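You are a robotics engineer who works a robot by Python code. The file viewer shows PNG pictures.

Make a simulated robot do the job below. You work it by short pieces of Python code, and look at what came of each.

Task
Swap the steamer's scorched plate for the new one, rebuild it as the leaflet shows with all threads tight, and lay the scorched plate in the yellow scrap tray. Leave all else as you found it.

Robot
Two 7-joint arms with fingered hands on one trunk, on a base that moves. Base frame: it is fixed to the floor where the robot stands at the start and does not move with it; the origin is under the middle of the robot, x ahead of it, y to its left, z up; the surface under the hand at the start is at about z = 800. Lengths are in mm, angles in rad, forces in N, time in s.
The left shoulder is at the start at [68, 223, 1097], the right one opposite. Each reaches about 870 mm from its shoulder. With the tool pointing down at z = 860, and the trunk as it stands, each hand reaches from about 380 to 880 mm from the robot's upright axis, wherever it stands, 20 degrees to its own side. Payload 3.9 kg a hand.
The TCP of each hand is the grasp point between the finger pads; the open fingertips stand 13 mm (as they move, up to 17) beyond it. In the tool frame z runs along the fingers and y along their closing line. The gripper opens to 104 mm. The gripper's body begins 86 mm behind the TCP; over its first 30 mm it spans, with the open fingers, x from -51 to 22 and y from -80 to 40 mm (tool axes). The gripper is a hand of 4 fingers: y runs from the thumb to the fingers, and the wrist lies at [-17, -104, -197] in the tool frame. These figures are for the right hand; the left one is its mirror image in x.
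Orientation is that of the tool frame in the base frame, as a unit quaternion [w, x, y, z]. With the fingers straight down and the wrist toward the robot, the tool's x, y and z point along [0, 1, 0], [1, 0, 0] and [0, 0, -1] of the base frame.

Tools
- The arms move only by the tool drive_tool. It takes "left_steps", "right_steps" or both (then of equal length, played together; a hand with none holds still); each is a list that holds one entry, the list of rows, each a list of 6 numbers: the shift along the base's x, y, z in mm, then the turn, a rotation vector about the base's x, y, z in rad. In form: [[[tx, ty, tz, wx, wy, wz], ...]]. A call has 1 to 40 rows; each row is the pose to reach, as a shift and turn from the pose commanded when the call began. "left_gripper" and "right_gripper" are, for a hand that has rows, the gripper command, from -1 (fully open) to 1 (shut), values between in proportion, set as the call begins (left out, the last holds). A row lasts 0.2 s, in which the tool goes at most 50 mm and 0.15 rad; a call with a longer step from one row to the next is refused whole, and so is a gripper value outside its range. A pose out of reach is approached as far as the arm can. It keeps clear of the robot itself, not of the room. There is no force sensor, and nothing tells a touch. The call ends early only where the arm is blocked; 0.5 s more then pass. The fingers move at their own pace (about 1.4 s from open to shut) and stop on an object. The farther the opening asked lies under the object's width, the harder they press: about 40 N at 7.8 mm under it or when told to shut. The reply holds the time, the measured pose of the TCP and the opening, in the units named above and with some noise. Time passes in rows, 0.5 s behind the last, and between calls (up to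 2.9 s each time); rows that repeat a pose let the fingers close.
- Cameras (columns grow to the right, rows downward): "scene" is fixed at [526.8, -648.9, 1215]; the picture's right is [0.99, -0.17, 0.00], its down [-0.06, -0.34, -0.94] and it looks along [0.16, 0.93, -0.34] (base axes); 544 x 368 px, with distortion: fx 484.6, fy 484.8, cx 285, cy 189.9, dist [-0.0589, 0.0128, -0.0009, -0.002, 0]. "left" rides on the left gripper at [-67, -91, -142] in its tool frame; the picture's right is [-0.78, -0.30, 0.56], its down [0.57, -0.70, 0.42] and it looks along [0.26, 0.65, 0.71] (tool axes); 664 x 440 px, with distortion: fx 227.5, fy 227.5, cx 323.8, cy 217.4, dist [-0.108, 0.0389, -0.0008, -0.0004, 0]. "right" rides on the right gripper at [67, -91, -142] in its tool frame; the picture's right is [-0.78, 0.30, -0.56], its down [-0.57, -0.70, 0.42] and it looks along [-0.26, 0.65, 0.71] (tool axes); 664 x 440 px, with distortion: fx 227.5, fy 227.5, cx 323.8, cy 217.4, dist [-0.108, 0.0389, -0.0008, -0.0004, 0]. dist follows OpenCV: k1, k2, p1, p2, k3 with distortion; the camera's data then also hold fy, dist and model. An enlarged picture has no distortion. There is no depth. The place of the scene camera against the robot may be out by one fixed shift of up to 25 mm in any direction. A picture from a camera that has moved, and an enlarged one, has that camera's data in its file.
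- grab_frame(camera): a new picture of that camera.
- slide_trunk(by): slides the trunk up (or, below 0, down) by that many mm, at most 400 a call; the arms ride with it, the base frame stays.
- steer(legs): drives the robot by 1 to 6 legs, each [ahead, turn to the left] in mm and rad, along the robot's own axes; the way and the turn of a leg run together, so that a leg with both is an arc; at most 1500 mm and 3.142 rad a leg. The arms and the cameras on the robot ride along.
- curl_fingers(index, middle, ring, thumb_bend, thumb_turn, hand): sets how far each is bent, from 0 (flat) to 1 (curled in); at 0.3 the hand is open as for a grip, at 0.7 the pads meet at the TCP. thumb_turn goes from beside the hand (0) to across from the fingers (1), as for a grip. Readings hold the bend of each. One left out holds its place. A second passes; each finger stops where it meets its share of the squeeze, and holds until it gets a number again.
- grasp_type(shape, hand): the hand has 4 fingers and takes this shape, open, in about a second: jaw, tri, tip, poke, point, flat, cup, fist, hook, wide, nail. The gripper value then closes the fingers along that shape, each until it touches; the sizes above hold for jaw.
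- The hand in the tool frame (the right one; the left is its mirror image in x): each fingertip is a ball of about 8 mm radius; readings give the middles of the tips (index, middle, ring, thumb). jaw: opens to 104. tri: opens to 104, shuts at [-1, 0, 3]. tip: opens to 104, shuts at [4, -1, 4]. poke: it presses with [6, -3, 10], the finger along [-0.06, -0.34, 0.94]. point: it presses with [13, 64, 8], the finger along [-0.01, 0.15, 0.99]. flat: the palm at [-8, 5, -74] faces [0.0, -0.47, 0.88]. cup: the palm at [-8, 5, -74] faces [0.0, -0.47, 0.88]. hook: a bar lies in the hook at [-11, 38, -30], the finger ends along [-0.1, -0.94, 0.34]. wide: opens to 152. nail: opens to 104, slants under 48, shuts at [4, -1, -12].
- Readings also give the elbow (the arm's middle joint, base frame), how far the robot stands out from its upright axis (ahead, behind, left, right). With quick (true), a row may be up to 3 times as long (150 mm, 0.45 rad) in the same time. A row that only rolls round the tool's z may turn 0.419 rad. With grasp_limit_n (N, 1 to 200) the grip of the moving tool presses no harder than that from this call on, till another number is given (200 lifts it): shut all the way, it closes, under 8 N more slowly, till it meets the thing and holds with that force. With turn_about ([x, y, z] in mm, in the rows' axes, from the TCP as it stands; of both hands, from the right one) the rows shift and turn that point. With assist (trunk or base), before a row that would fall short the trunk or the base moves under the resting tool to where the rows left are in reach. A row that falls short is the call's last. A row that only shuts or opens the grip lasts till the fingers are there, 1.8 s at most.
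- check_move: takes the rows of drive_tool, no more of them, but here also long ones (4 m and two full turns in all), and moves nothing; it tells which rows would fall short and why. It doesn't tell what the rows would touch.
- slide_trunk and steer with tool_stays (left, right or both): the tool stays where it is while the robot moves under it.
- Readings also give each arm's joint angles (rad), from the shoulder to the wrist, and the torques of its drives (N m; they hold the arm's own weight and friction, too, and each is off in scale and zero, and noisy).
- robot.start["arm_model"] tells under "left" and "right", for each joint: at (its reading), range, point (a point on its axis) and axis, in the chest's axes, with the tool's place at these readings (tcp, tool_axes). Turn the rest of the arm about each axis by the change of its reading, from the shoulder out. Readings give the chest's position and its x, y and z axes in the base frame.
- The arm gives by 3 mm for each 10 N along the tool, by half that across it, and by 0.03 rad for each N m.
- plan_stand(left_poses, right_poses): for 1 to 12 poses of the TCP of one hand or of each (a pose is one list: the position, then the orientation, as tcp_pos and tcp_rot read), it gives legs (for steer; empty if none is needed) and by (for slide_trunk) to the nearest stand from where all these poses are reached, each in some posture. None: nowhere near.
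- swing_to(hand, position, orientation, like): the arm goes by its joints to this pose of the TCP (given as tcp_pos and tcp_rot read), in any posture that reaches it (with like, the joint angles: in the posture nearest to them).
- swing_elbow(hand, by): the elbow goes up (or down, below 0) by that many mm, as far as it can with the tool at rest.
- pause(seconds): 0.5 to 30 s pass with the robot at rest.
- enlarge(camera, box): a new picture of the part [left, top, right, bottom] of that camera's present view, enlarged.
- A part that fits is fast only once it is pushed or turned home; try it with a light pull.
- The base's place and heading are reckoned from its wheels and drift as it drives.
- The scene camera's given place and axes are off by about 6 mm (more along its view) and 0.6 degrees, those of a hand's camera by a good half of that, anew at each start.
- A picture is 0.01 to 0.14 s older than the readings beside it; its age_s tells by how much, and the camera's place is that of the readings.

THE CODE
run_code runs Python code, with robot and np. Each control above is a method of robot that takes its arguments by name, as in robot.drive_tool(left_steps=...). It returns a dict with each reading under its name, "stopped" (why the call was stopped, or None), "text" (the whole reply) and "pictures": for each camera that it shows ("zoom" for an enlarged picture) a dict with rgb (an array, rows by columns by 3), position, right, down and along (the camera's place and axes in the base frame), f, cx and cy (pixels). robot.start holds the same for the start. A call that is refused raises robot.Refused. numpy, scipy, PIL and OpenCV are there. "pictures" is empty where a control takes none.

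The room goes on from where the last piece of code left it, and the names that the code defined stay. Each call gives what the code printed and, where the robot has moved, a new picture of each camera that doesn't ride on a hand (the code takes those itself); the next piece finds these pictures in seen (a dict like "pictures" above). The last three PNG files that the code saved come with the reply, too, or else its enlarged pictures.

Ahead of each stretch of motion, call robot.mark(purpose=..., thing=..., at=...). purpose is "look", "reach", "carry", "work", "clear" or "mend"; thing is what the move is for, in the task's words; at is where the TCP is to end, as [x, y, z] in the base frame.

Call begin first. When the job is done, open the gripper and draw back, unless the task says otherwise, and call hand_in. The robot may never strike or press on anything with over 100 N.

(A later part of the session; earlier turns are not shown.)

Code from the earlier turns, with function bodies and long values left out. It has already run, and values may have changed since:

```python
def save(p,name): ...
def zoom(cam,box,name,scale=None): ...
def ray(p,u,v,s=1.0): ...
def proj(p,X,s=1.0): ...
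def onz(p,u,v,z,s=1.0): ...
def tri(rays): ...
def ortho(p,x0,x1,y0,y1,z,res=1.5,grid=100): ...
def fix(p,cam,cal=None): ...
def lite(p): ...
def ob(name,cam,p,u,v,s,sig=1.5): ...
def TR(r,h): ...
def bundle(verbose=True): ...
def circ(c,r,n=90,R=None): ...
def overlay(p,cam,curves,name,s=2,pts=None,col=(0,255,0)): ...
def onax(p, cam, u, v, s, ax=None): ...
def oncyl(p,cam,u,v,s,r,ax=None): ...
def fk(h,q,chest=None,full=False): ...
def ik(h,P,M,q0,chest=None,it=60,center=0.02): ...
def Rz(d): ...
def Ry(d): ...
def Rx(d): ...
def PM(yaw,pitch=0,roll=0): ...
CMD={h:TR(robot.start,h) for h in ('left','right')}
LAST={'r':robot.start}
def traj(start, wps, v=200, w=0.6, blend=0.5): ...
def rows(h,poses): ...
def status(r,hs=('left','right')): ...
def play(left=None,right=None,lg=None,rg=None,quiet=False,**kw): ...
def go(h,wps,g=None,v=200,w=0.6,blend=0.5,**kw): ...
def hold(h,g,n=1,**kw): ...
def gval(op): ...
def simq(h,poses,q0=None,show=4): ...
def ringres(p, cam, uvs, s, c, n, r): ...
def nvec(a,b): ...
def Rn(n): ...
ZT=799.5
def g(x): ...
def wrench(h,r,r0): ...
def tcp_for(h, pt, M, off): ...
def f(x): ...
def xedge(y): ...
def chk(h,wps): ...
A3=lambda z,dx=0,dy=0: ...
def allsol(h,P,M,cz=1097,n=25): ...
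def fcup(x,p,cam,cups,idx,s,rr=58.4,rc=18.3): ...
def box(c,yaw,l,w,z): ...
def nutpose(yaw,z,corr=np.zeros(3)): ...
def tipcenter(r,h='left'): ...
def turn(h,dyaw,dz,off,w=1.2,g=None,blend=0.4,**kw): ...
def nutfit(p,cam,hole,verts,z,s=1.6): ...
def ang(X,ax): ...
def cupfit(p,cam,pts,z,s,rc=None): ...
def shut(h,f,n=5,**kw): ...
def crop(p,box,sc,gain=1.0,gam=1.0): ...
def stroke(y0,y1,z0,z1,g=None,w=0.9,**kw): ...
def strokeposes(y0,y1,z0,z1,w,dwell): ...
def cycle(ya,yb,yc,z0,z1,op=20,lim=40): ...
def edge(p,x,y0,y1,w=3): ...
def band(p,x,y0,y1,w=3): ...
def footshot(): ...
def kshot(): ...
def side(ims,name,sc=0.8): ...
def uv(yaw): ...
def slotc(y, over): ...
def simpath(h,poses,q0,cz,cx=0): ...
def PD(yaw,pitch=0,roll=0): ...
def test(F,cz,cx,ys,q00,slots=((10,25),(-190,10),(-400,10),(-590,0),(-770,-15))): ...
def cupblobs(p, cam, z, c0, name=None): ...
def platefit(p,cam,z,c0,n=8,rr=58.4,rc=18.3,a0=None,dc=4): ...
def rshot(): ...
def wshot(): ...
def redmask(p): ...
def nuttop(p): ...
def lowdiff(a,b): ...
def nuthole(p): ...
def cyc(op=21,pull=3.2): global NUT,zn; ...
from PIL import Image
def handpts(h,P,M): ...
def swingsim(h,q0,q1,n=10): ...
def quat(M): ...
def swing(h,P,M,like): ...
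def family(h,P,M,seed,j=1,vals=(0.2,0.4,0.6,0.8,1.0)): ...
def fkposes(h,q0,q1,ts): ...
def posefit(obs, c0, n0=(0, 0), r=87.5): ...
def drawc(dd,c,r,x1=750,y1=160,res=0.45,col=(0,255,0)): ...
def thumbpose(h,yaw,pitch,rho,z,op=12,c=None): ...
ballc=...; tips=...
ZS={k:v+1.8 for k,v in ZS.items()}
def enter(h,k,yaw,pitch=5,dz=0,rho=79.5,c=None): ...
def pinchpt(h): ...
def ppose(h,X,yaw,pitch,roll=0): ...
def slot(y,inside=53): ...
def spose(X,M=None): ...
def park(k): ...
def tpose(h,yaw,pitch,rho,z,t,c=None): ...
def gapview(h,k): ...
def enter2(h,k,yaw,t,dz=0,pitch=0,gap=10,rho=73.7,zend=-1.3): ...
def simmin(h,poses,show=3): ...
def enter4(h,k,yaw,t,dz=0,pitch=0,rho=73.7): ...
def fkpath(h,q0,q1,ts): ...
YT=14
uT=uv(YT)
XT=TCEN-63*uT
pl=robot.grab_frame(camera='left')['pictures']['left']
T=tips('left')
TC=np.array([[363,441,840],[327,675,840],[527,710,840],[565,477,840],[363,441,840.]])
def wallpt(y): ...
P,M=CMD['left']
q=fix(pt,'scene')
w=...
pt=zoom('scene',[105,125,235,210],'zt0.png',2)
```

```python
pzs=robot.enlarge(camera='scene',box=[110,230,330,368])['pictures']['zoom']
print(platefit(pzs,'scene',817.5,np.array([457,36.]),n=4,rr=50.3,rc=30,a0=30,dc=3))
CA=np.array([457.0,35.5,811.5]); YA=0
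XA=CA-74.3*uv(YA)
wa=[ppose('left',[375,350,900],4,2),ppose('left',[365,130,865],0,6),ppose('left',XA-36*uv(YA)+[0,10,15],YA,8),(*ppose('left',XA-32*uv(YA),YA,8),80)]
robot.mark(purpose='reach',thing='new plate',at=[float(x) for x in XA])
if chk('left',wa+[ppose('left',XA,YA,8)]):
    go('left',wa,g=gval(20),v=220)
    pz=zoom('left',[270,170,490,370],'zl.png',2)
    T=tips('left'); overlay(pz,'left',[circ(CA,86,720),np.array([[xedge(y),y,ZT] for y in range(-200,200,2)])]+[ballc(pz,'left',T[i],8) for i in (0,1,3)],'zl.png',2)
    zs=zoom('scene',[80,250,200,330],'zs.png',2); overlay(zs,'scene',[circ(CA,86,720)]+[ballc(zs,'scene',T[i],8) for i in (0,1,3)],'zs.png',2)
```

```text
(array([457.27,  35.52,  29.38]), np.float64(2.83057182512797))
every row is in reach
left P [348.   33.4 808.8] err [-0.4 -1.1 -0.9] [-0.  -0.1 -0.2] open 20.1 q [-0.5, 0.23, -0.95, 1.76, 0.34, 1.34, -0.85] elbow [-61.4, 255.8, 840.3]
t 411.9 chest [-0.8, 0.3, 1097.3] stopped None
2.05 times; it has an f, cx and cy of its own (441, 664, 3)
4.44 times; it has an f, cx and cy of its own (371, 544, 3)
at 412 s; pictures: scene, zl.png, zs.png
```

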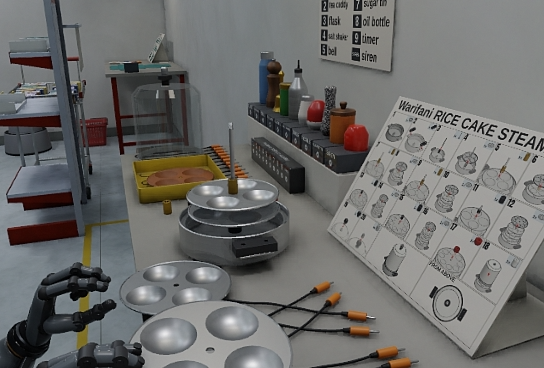

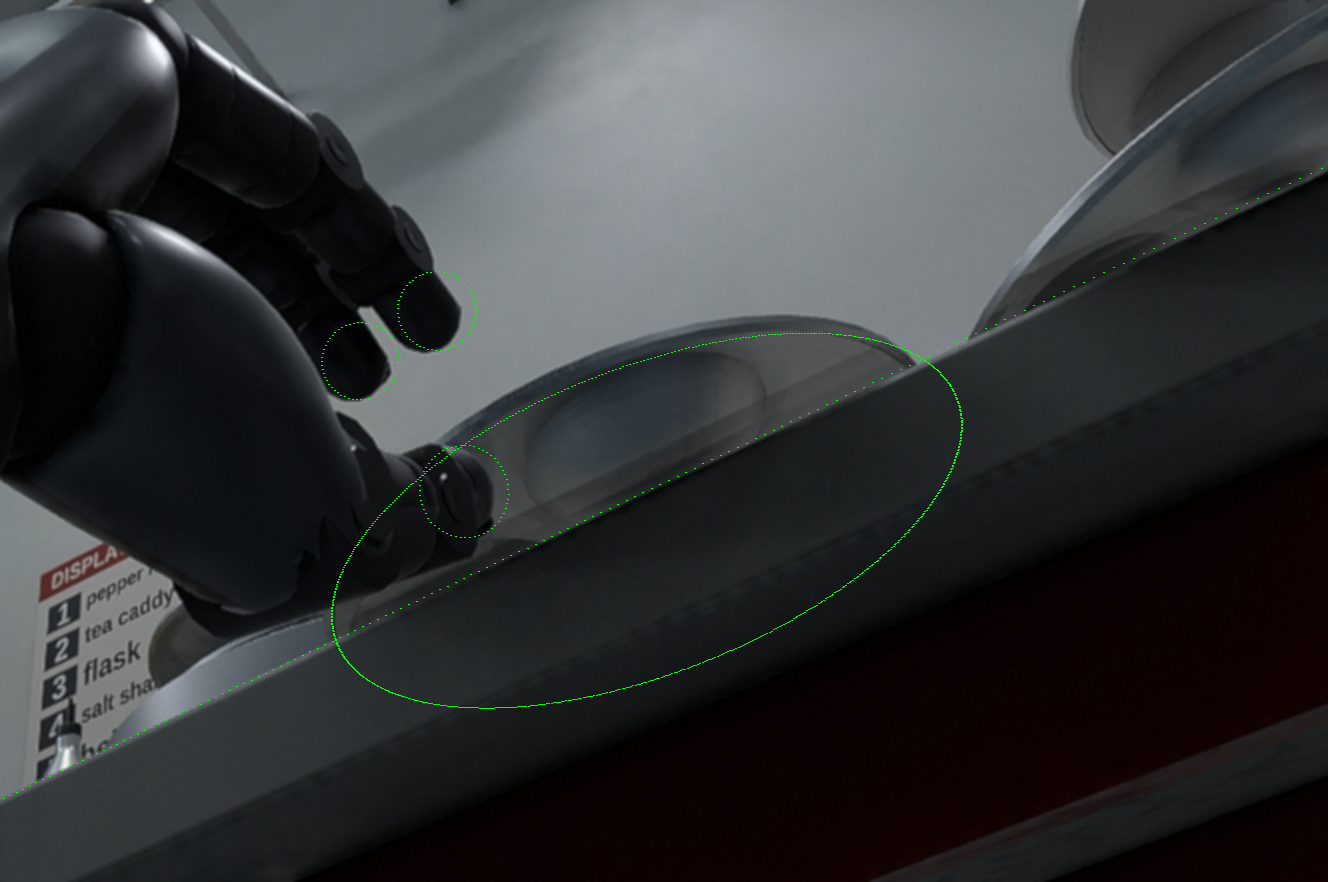

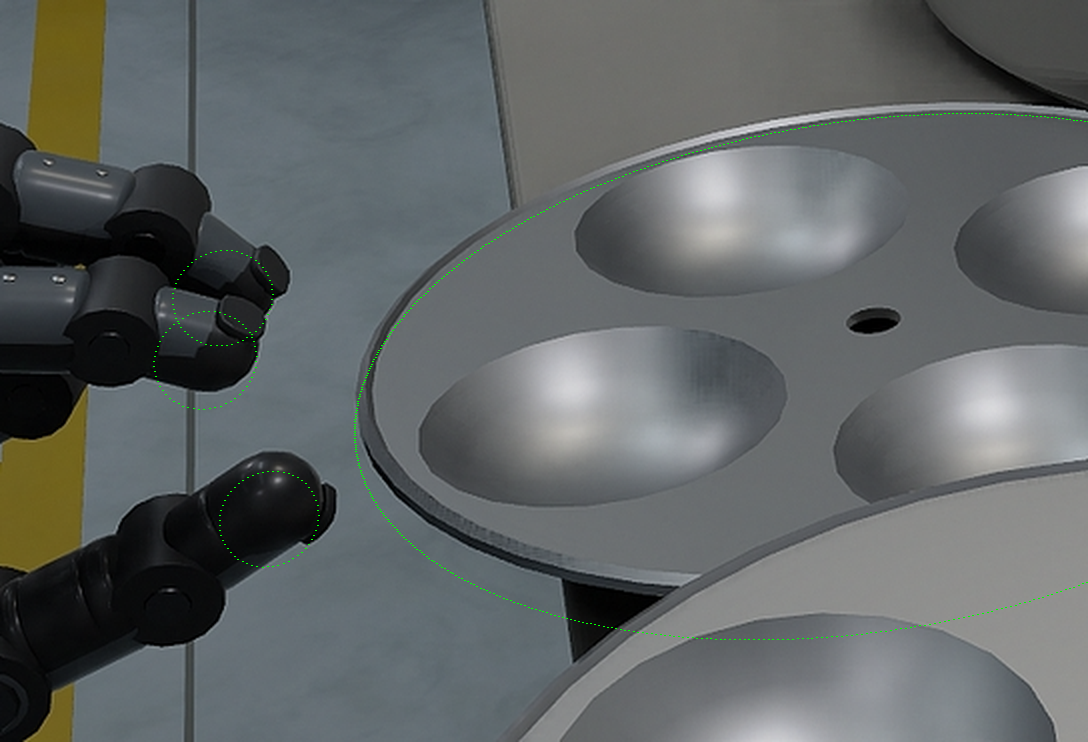

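```python
XA2=XA+[0,0.8,1.2]
go('left',[(*ppose('left',XA2,YA,8),60)],blend=0.25)
r=shut('left',40,4)
robot.mark(purpose='carry',thing='new plate',at=[*map(float,(A3(935)-74.3*uv(-10)))])
r=go('left',[(*ppose('left',XA2+[0,0,12],YA,20),40),(*ppose('left',XA2+[0,0,70],YA,22),90)],w=0.45,blend=0.3); print(r['left_fingertips'])
pz=zoom('left',[270,190,490,390],'zl.png',2)
zs=zoom('scene',[100,215,250,310],'zs.png',2)
```

```text
left P [380.7  35.5 809.4] err [ 0.3  0.2 -1.5] [-0.1  0.  -0.1] open 20.1 q [-0.44, 0.2, -0.91, 1.73, 0.37, 1.3, -0.83] elbow [-45.2, 249.9, 829.0]
t 413.1 chest [-0.8, 0.0, 1097.3] stopped None
shut left 0.0 [[-6.7, 5.7, 4.4], [10.7, 6.5, 3.8], [29.6, -6.2, -60.7], [1.3, -6.5, 2.1]] t 415.0
left P [381.7  35.5 880.6] err [0.8 0.2 0.2] [0.1 0.3 0.2] open 0.0 q [-0.34, 0.23, -0.92, 1.79, 0.29, 1.38, -0.86] elbow [-14.8, 263.4, 822.7]
t 416.9 chest [-0.8, 0.1, 1097.5] stopped None
[[-6.7, 5.7, 4.4], [10.7, 6.5, 3.8], [29.9, -5.2, -64.2], [1.3, -6.5, 2.1]]
2.04 times; it has an f, cx and cy of its own (441, 664, 3)
3.58 times; it has an f, cx and cy of its own (371, 544, 3)
at 417 s; pictures: scene, zl.png, zs.png
```

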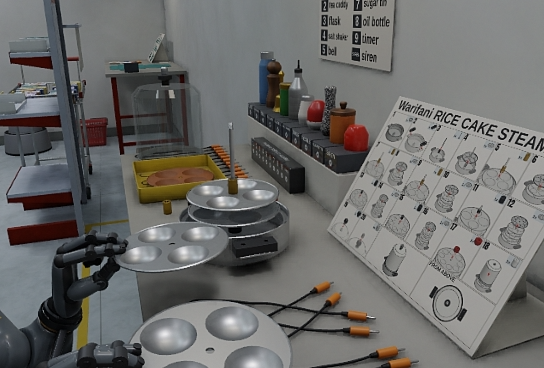

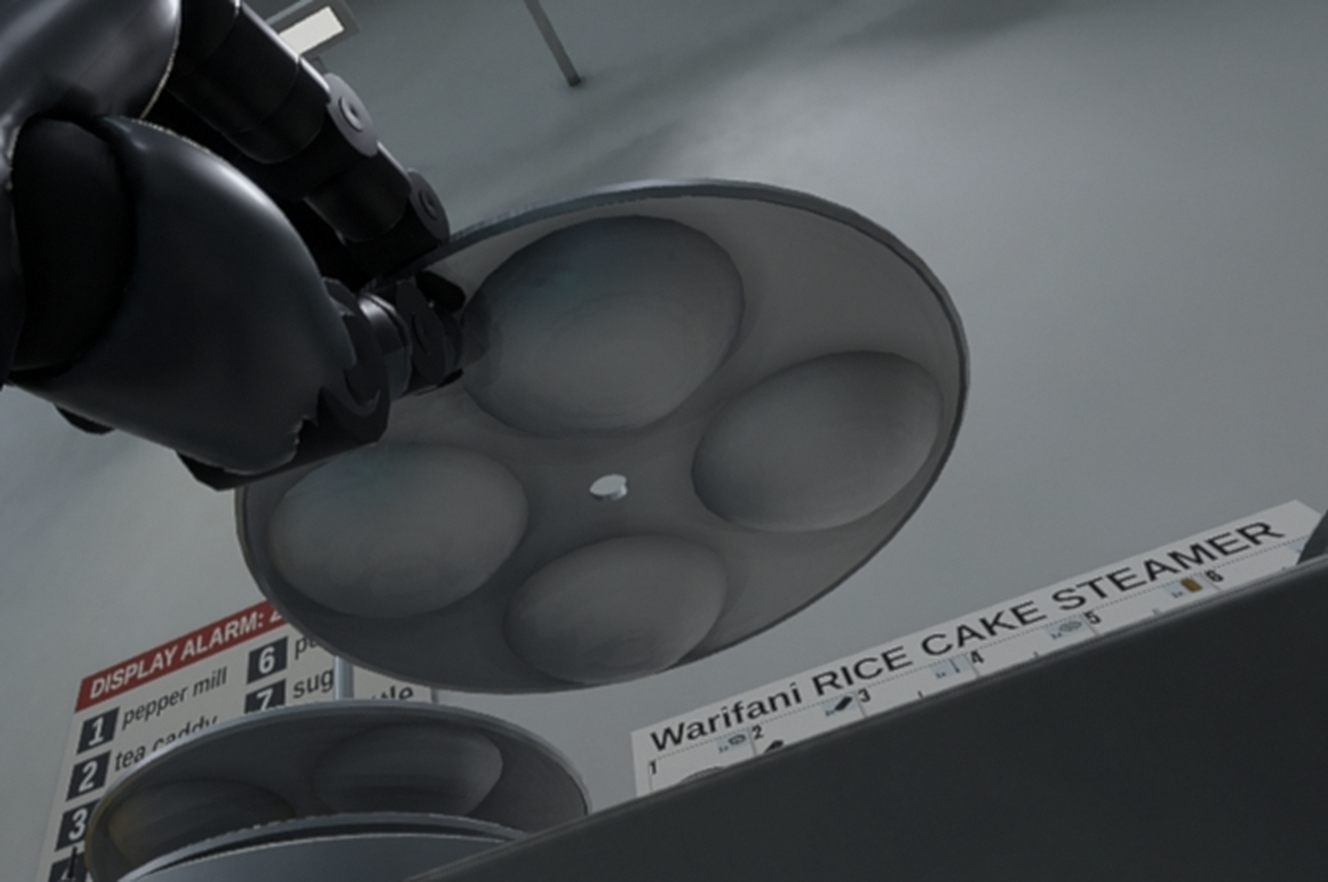

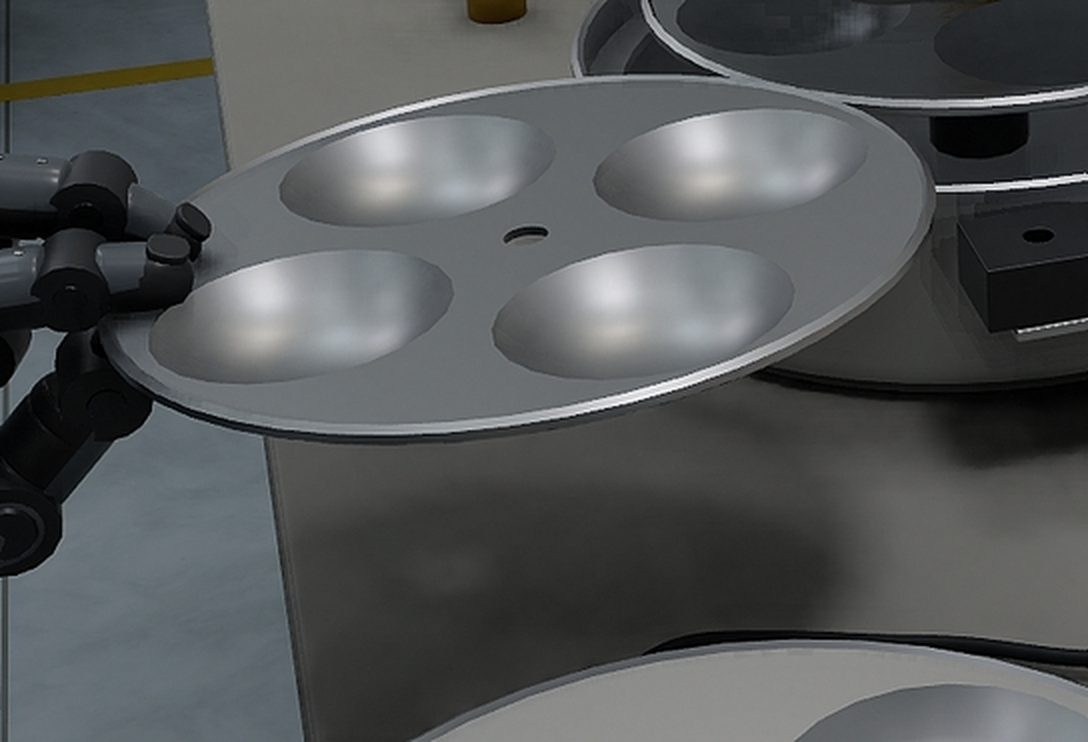

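```python
YN3=-10; PN=18.5; XN=A3(1050)-74.3*uv(YN3)
w=[ppose('left',[415,50,990],0,20),ppose('left',[450,110,1062],-4,PN),ppose('left',XN+[0,0,12],YN3,PN),(*ppose('left',XN,YN3,PN),50)]
assert chk('left',w)
r=go('left',w,v=180); print(r['left_fingertips'])
pz=zoom('left',[335,275,415,355],'zl.png',2)
zs=zoom('scene',[200,95,265,140],'zs.png',2)
zs_=zoom('scene',[150,90,290,200],'z2.png',2)
```

```text
every row is in reach
left P [ 488.6  222.1 1047.2] err [ 0.4 -0.6 -0.6] [ 0.   0.  -0.1] open 0.0 q [-0.31, 0.5, -0.29, 2.3, 0.62, 0.76, -0.41] elbow [3.4, 356.1, 847.6]
t 419.8 chest [-0.7, 0.1, 1097.4] stopped None
[[-6.7, 5.7, 4.4], [10.7, 6.5, 3.8], [30.5, -4.2, -64.6], [-0.4, -5.3, 1.3]]
5.06 times; it has an f, cx and cy of its own (441, 664, 3)
8.21 times; it has an f, cx and cy of its own (371, 544, 3)
3.36 times; it has an f, cx and cy of its own (371, 544, 3)
at 420 s; pictures: scene, zl.png, zs.png, z2.png
```

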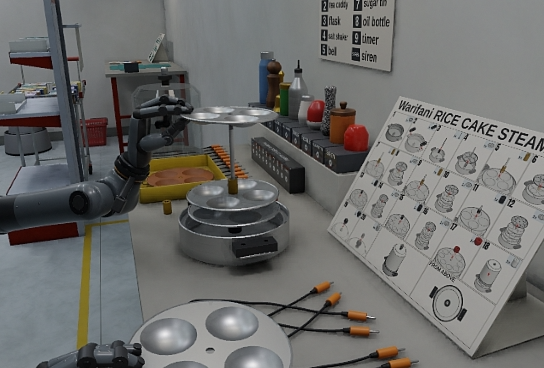

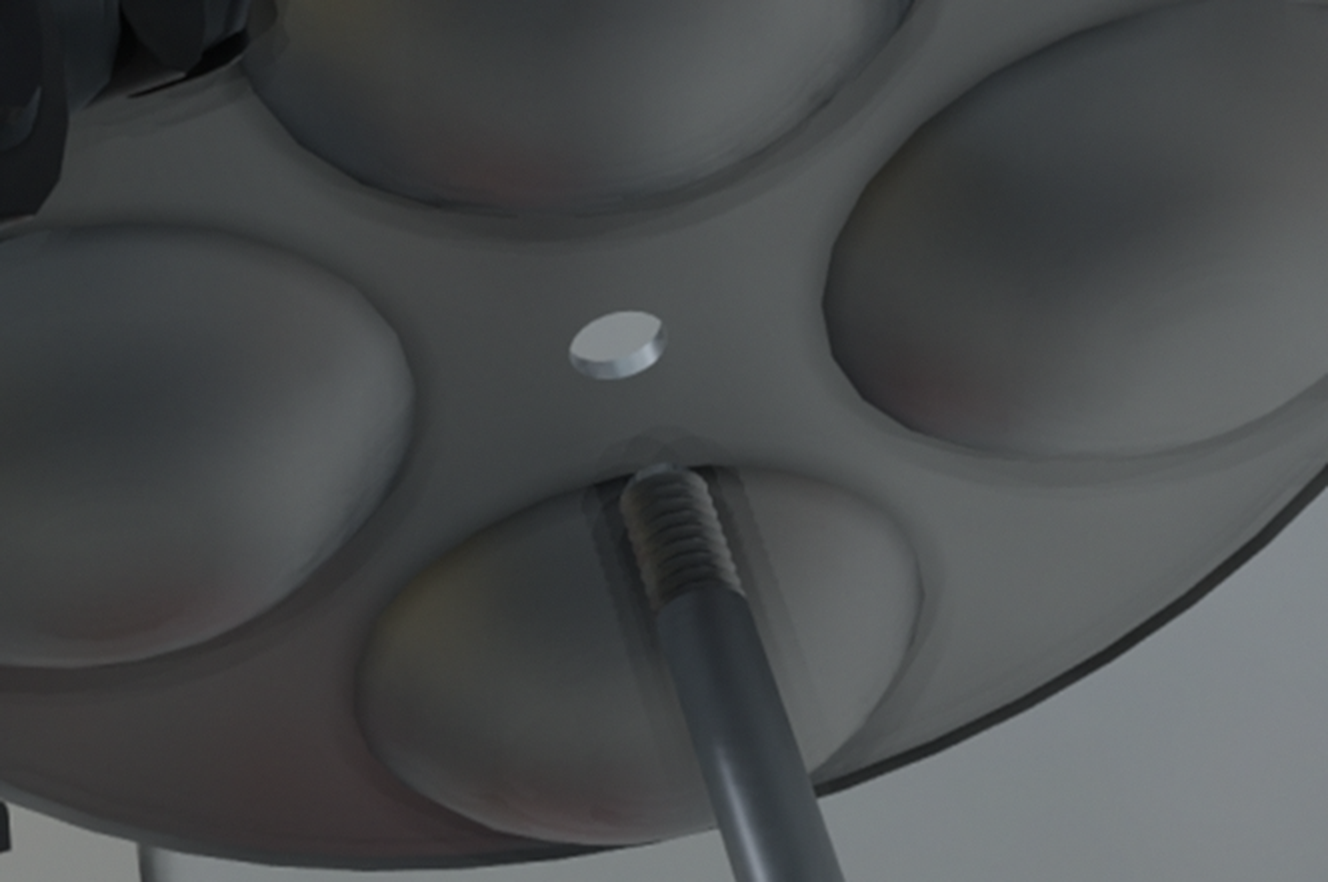

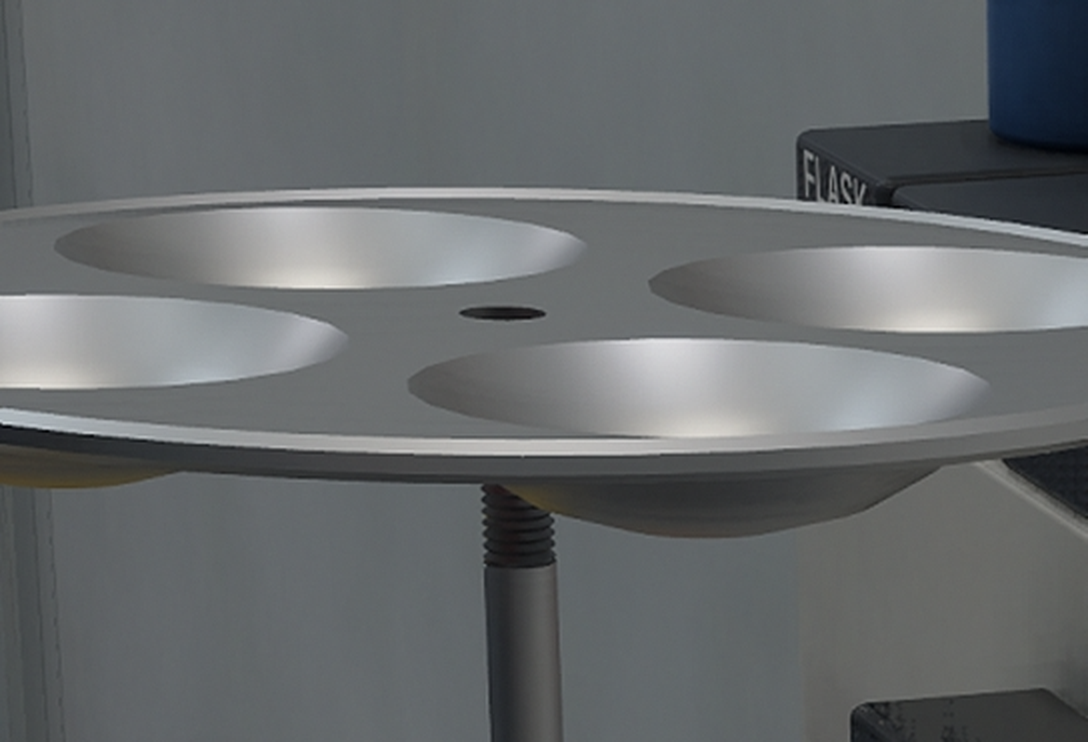

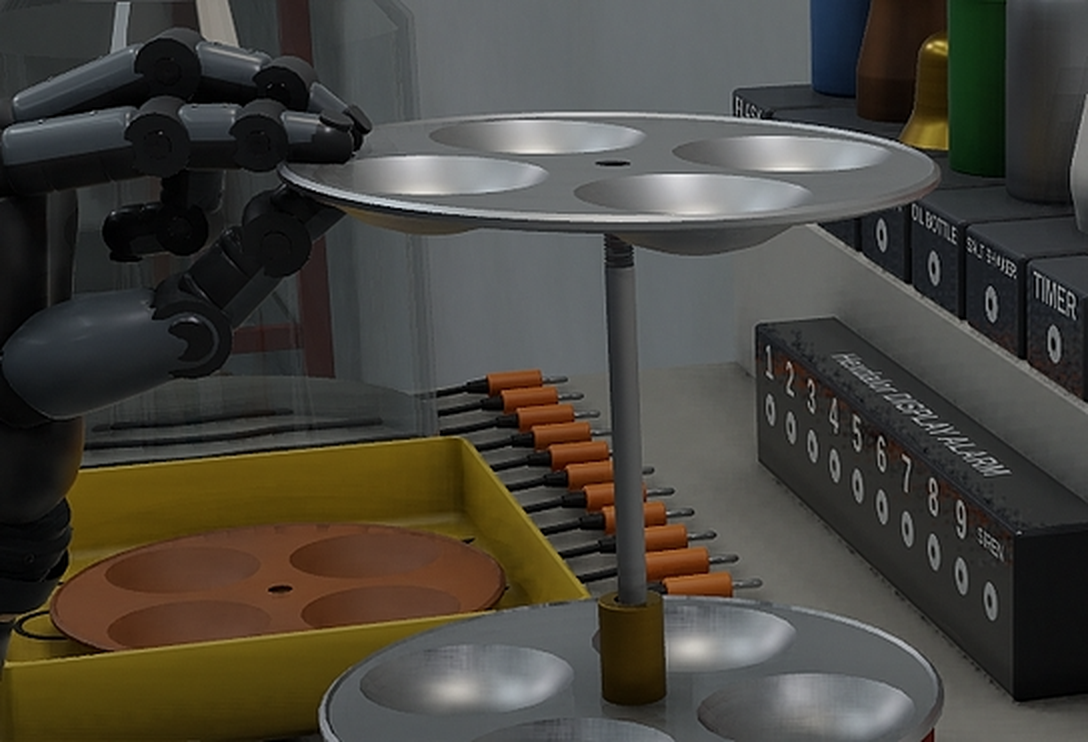

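```python
def azi(p,cam,uv_,s=2):
    o,d_=ray(fix(p,cam),*uv_,s); return o[:2],np.arctan2(d_[1],d_[0])
def xsect(a,b):
    (o1,t1),(o2,t2)=a,b; A_=np.array([[np.cos(t1),-np.cos(t2)],[np.sin(t1),-np.sin(t2)]]); s=np.linalg.solve(A_,o2-o1); return o1+s[0]*A_[:,0]
def offs(v1,h1,r1,v2,h2,r2):
    H=xsect(azi(*v1,h1),azi(*v2,h2)); out=[]
    for a in r1:
        for b in r2: out.append(xsect(azi(*v1,a),azi(*v2,b)))
    print('hole',H.round(2),'rod',np.round(out,2).tolist()); return np.array(out[0])-H
dlt=offs((zs,'scene'),(502,313),[(520,568),(526,738)],(pz,'left'),(618,345),[(665,497),(703,607),(789,878)]); print(dlt)
print(onax(zs,'scene',502,313,2))
```

```text
hole [563.17 212.41] rod [[564.07, 212.87], [564.06, 212.74], [564.08, 213.02], [564.0, 212.86], [563.99, 212.73], [564.01, 213.01]]
[0.9  0.46]
[  -0.35 1047.46]
at 420 s; pictures: none, as the robot has not moved
```

```python
XN2=XN+[0.9,0.5,0]
r=go('left',[(*ppose('left',XN2-[0,0,8],YN3,PN),25),(*ppose('left',XN2-[0,0,26],YN3,PN),20)],blend=0.2)
zs=zoom('scene',[170,100,290,160],'zs.png',2)
pz=zoom('left',[335,275,415,355],'zl.png',1)
```

```text
left P [ 490.   221.9 1020.1] err [ 0.9 -1.3 -1.7] [-0.   0.1 -0.1] open 0.0 q [-0.31, 0.51, -0.32, 2.22, 0.59, 0.84, -0.39] elbow [1.5, 354.3, 847.8]
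t 421.7 chest [-0.7, 0.2, 1097.4] stopped None
4.52 times; it has an f, cx and cy of its own (371, 544, 3)
5.06 times; it has an f, cx and cy of its own (441, 664, 3)
at 422 s; pictures: scene, zs.png, zl.png
```

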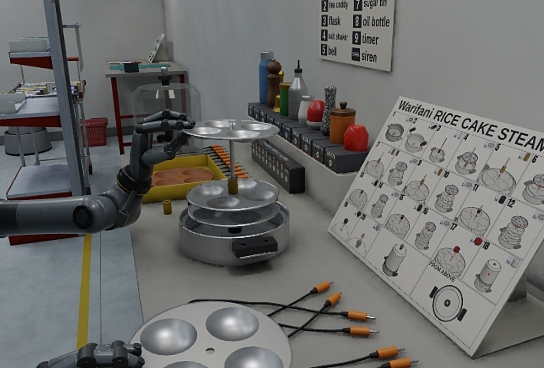

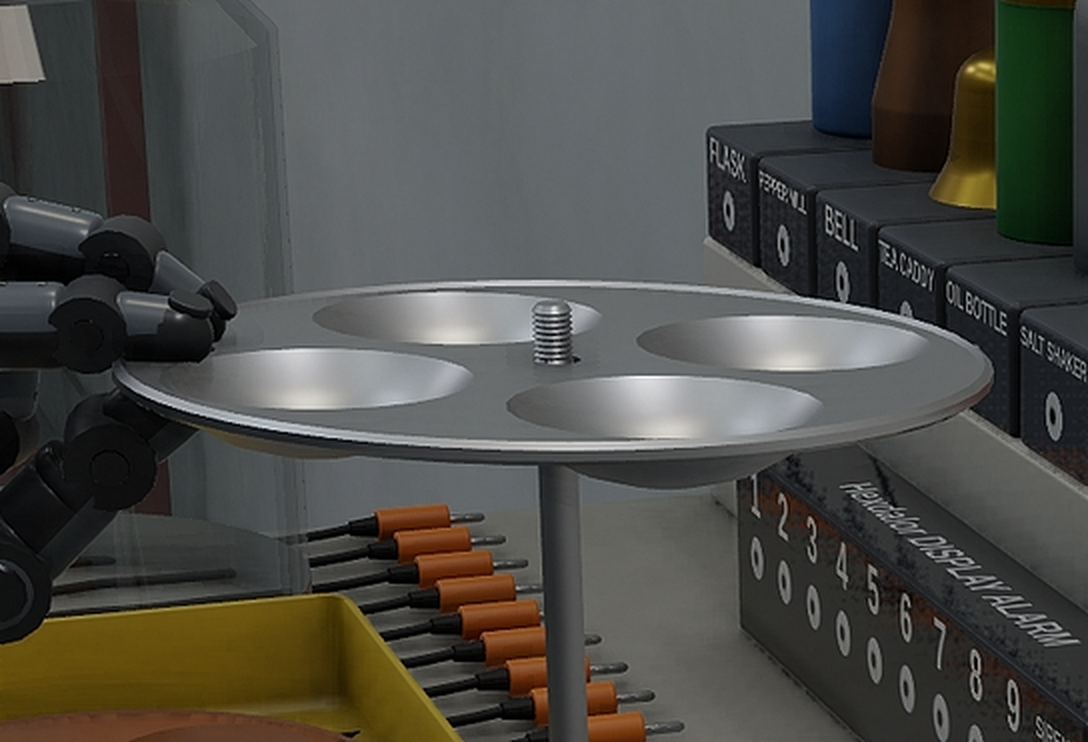

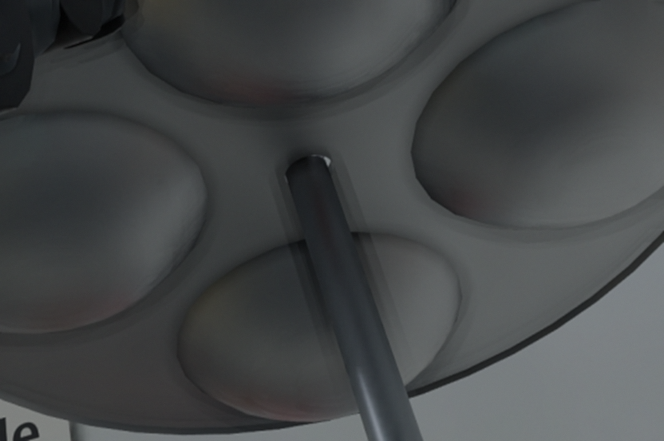

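```python
u=uv(YN3); B=np.array([XN2[0]-0.5,XN2[1]+0.3,0])
w=[(*ppose('left',B+[0,0,1005],YN3,PN),50),(*ppose('left',B+[0,0,977]+0.4*u,YN3,14),45),(*ppose('left',B+[0,0,952]+1.3*u,YN3,8),35),(*ppose('left',B+[0,0,935]+0.3*u,YN3,0),30)]
assert chk('left',w)
r=go('left',w,w=0.35,blend=0.3)
zs=zoom('scene',[160,140,290,210],'zs0.png',2)
```

```text
every row is in reach
!! short or stopped: clock: 424.0
left_tcp_pos: [485.4, 221.7, 984.7]
left_tcp_rot: [0.605, 0.468, 0.39, 0.513]
left_opening: 0.0
left_shape: tri
left_bend: [0.69, 0.71, 1.0, 0.71, 1.0]
left_fingertips: [[-7.3, 6.3, 5.3], [11.3, 5.5, 4.4], [30.5, -4.2, -64.6], [-0.4, -5.3, 1.3]]
left_joint angles: [-0.356, 0.52, -0.351, 2.178, 0.567, 0.866, -0.374]
left_joint torques: [4.78, 3.7, 2.82, 6.93, -1.47, 0.29, -0.09]
left_elbow: [-10.6, 354.7, 848.1]
right_tcp_pos: [429.9, -235.2, 886.3]
right_tcp_rot: [0.537, 0.377, 0.432, 0.619]
right_opening: 0.0
right_shape: tri
right_bend: [0.7, 0.71, 1.0, 0.71, 1.0]
right_fingerti
left P [485.4 221.7 984.7] err [-2.9 -1.9 51.2] [ -2.1 -14.8   0.2] open 0.0 q [-0.36, 0.52, -0.35, 2.18, 0.57, 0.87, -0.37] elbow [-10.6, 354.7, 848.1]
t 424.0 chest [0.3, -0.8, 1098.7] stopped stopped in row 8 (left hand): the arm was blocked; the commanded pose is now the measured one
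Traceback (most recent call last):
  File "code175", line 5, in <module>
    r=go('left',w,w=0.35,blend=0.3)
  File "code13", line 49, in go
    return play(**{h:t,h[0]+'g':g},**kw)
  File "code13", line 44, in play
    print('!! short or stopped:',r['text'][:600]); status(r,tr); raise RuntimeError('stopped')
                                                                 ^^^^^^^^^^^^^^^^^^^^^^^^^^^^^
RuntimeError: stopped
at 424 s; pictures: scene
```

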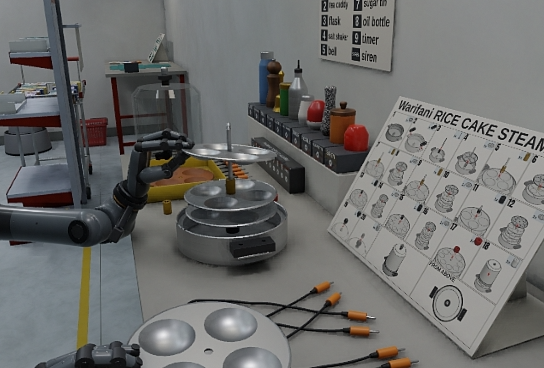

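```python
r=LAST['r']; print(r['text'][-900:])
CMD['left']=TR(r,'left')
za=zoom('scene',[60,120,200,260],'za.png',2)
zb=zoom('scene',[150,105,310,280],'zb.png',2)
pl=robot.grab_frame(camera='left')['pictures']['left']
Image.fromarray(pl['rgb']).resize((1328,880),Image.LANCZOS).save('l.png')
P,M,pts,_=fk('left',r['left_joint angles'],r['chest position'],True); print(pts.round(0),pl['position'])
```

```text
3.7, 2.82, 6.93, -1.47, 0.29, -0.09]
left_elbow: [-10.6, 354.7, 848.1]
right_tcp_pos: [429.9, -235.2, 886.3]
right_tcp_rot: [0.537, 0.377, 0.432, 0.619]
right_opening: 0.0
right_shape: tri
right_bend: [0.7, 0.71, 1.0, 0.71, 1.0]
right_fingertips: [[7.2, 7.6, 4.6], [-11.5, 5.5, 3.7], [-29.5, -3.2, -64.7], [0.1, -4.6, 1.7]]
right_joint angles: [-0.084, 1.025, -0.955, 1.988, 0.916, 1.635, -0.702]
right_joint torques: [5.1, 6.4, 5.89, 4.55, -1.13, 0.57, -0.07]
right_elbow: [67.6, -458.3, 926.9]
left joints allow a turn about the tool's z of: [2.793, -1.396]
trunk travel left (down, up): [-550.0, 390.0]
robot x, y, heading: [1.3, 1.3, 0.006]
stands out: [502.0, 235.0, 427.0, 536.0]
chest position: [0.3, -0.8, 1098.7]
chest axes: [[1.0, 0.0019, 0.0005], [-0.0019, 1.0, 0.0005], [-0.0005, -0.0005, 1.0]]
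stopped in row 8 (left hand): the arm was blocked; the commanded pose is now the measured one
2.62 times; it has an f, cx and cy of its own (371, 544, 3)
2.11 times; it has an f, cx and cy of its own (371, 544, 3)
[[  70.  153. 1099.]
 [  63.  222. 1100.]
 [  33.  263. 1030.]
 [ -10.  354.  852.]
 [  94.  314.  831.]
 [ 329.  266.  834.]
 [ 362.  260.  877.]] [362.  177.3 859.9]
at 424 s; pictures: za.png, zb.png, l.png
```

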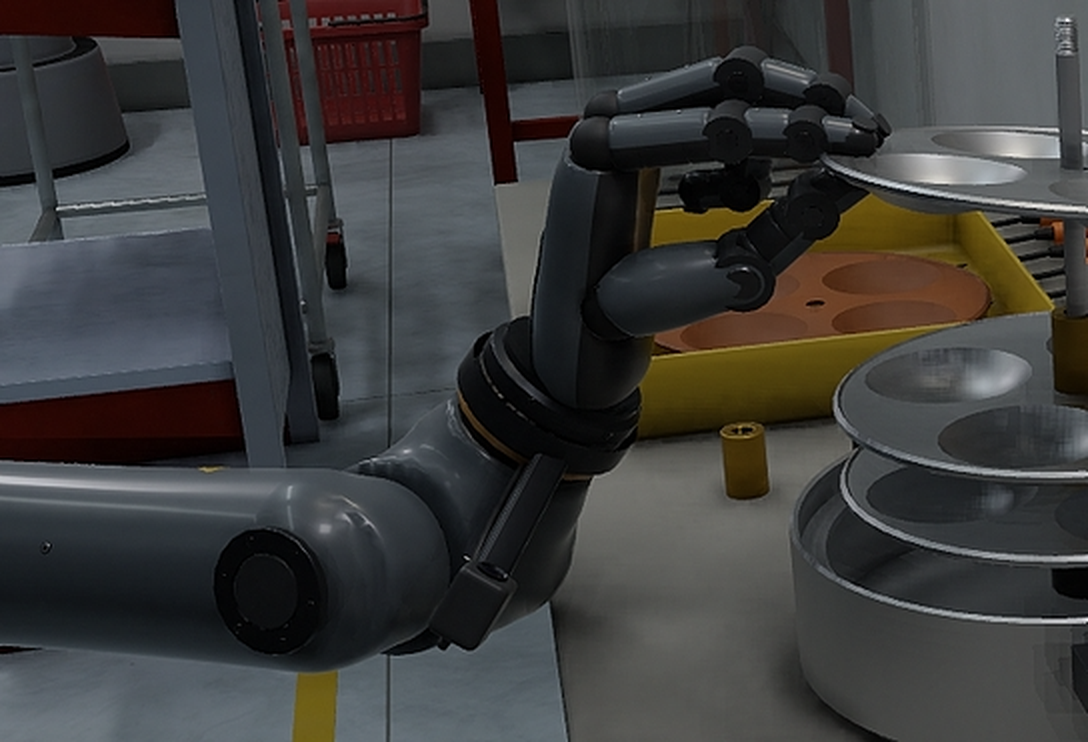

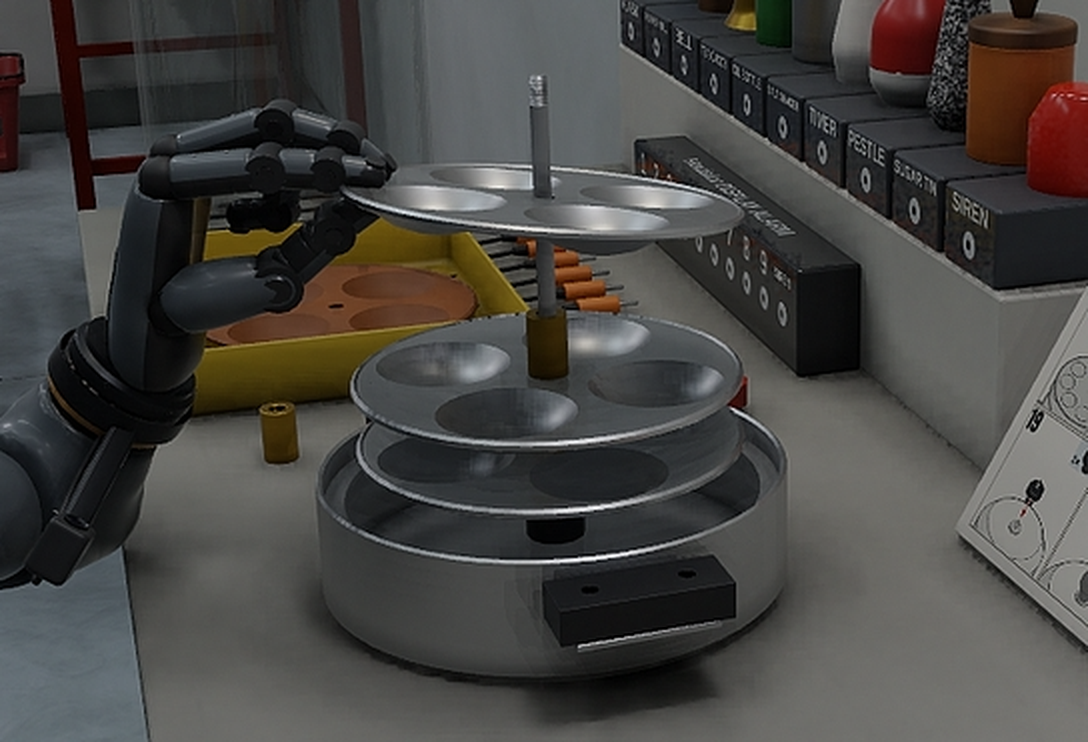

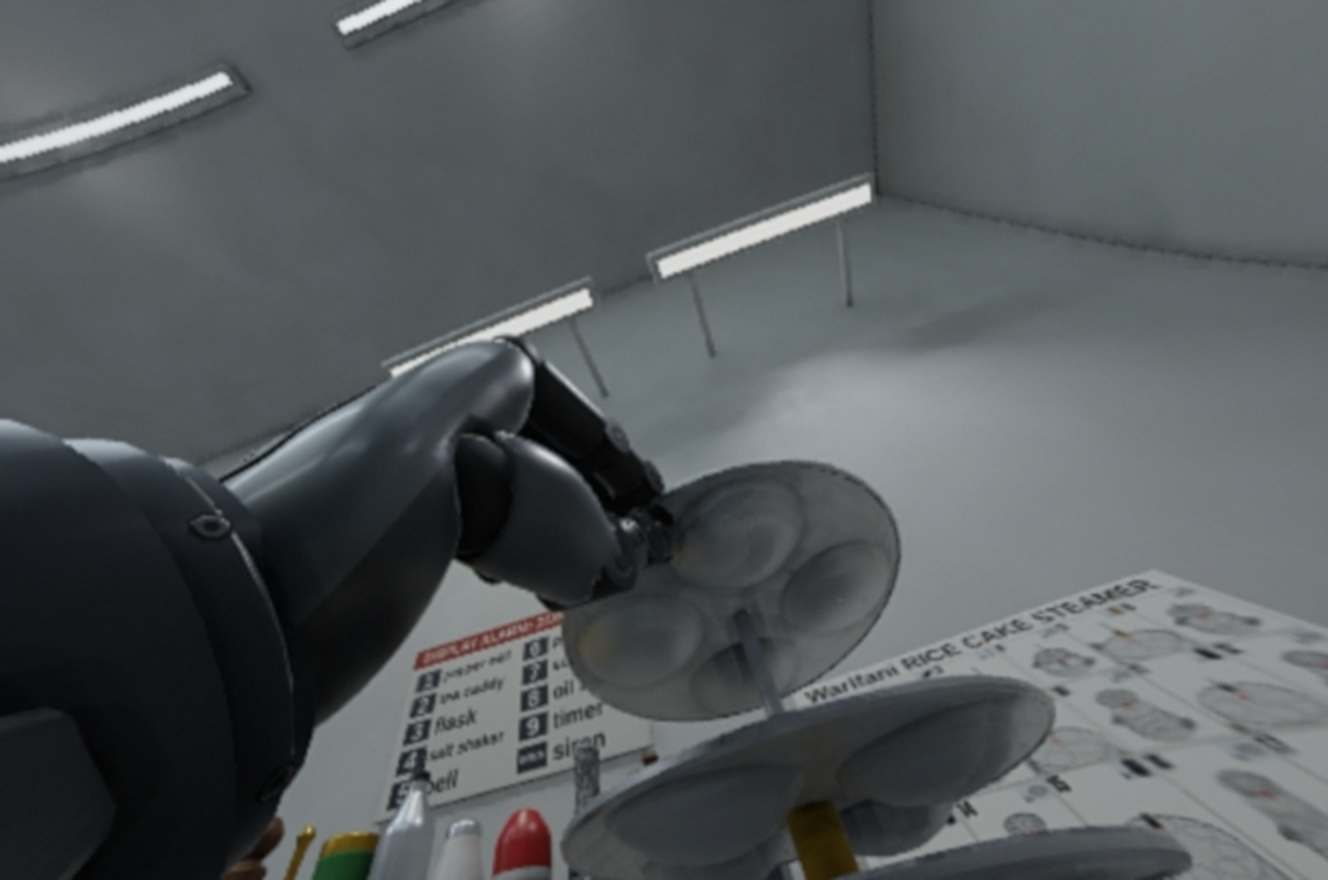

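```python
zs=zoom('scene',[195,115,265,200],'zs.png',2)
pz=zoom('left',[335,275,415,385],'zl.png',2)
print(pinchpt('left'), np.degrees(np.arcsin(CMD['left'][1][2,2])))
q=fix(za,'scene'); 
for uv_ in [(578,520),(572,565),(552,600),(520,622),(480,640)]:
    o,d_=ray(q,*uv_,2); print(uv_,(o+d_*(262-o[1])/d_[1]).round(0))
print([ (onz(q,*u_,ZT,2)).round(1) for u_ in [(552,605),(568,738)]], xedge(262))
```

```text
4.36 times; it has an f, cx and cy of its own (371, 544, 3)
3.64 times; it has an f, cx and cy of its own (441, 664, 3)
[487.57 222.32 986.8 ] 14.950708226810026
(578, 520) [376. 262. 841.]
(572, 565) [372. 262. 823.]
(552, 600) [364. 262. 809.]
(520, 622) [351. 262. 801.]
(480, 640) [336. 262. 795.]
[array([360.7, 279.8, 799.5]), array([378.4, 167.9, 799.5])] 362.901
at 424 s; pictures: zs.png, zl.png
```

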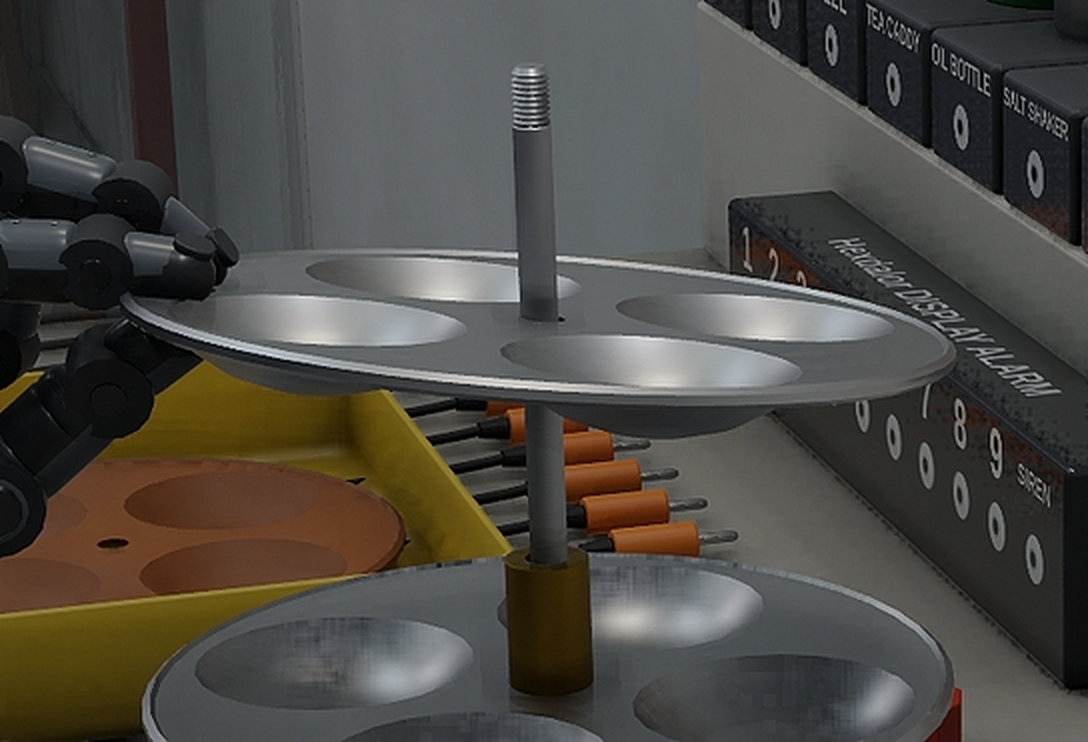

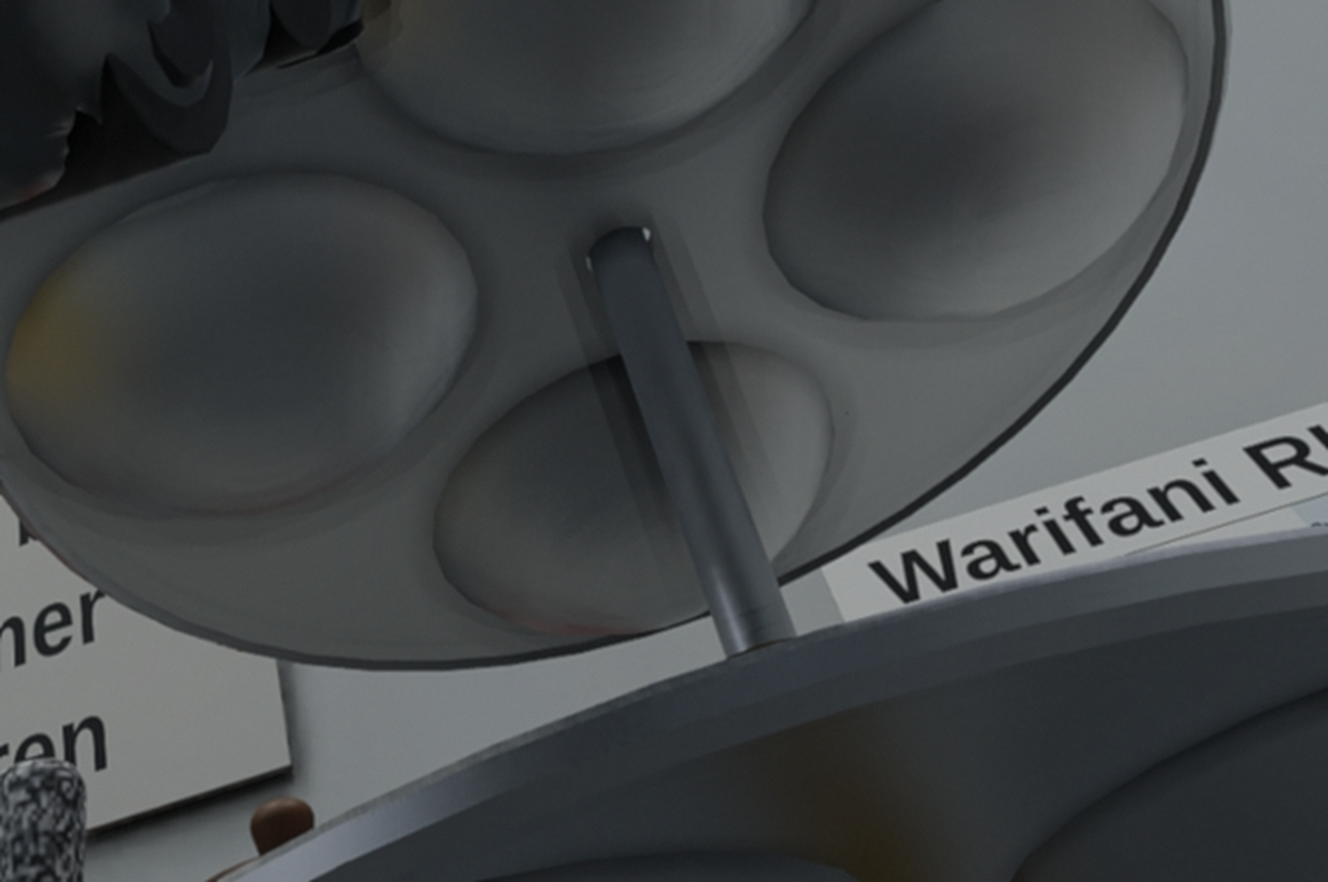

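```python
print(onax(zs,'scene',530,67,2),onax(zs,'scene',548,555,2),onax(zs,'scene',541,318,2))
for a in [(530,100),(548,555)]:
    print([xsect(azi(zs,'scene',a),azi(pz,'left',b)).round(2) for b in [(624,262),(755,635)]])
print(platefit(zs,'scene',ZS[2]+1,np.array([559,210.]),n=4,rr=50.3,rc=30,a0=65,dc=3))
```

```text
[  -3.62 1032.03] [ -3.99 927.83] [ -3.45 979.47]
[array([559.66, 213.03]), array([559.69, 213.52])]
[array([559.56, 213.01]), array([559.59, 213.5 ])]
(array([558.81, 209.42,  65.04]), np.float64(2.8607302027051467))
at 424 s; pictures: none, as the robot has not moved
```

```python
AX=np.array([559.0,210.8])
def wristgap(h,P,M):
    W=P+M@np.array([-17 if h=='right' else 17,-104,-197.]); dx=(xedge(W[1])+2-W[0])*0.9867; dz=W[2]-ZT
    return np.hypot(max(dx,0),max(dz,0)) if (dx>0 or dz>0) else -1
B=pinchpt('left')*[1,1,0]+[-0.3,0.3,0]; u=uv(YN3)
w=[(*ppose('left',B+[0,0,986]+0.8*u,YN3,10),40),(*ppose('left',B+[0,0,966]+1.4*u,YN3,7),40),(*ppose('left',B+[0,0,950]+2.0*u,YN3,5),30),(*ppose('left',B+[0,0,935]-0.2*u,YN3,0),30)]
print([round(wristgap('left',*p)) for p in traj(CMD['left'],w,w=0.35,blend=0.3)])
assert chk('left',w)
robot.mark(purpose='carry',thing='new plate',at=[float(x) for x in B+[0,0,934]])
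r=go('left',w,w=0.35,blend=0.3)
zs=zoom('scene',[160,140,290,210],'zs0.png',2)
```

```text
[54, 64, 67, 66, 65, 65, 64, 66, 70, 74, 75]
every row is in reach
left P [484.5 222.1 934.5] err [ 0.1 -0.   1. ] [ 0.   0.  -0.1] open 0.0 q [-0.48, 0.51, -0.32, 2.25, 0.62, 0.64, -0.4] elbow [-46.5, 348.3, 858.0]
t 426.7 chest [0.5, -0.5, 1099.0] stopped None
4.17 times; it has an f, cx and cy of its own (371, 544, 3)
at 427 s; pictures: scene, zs0.png
```

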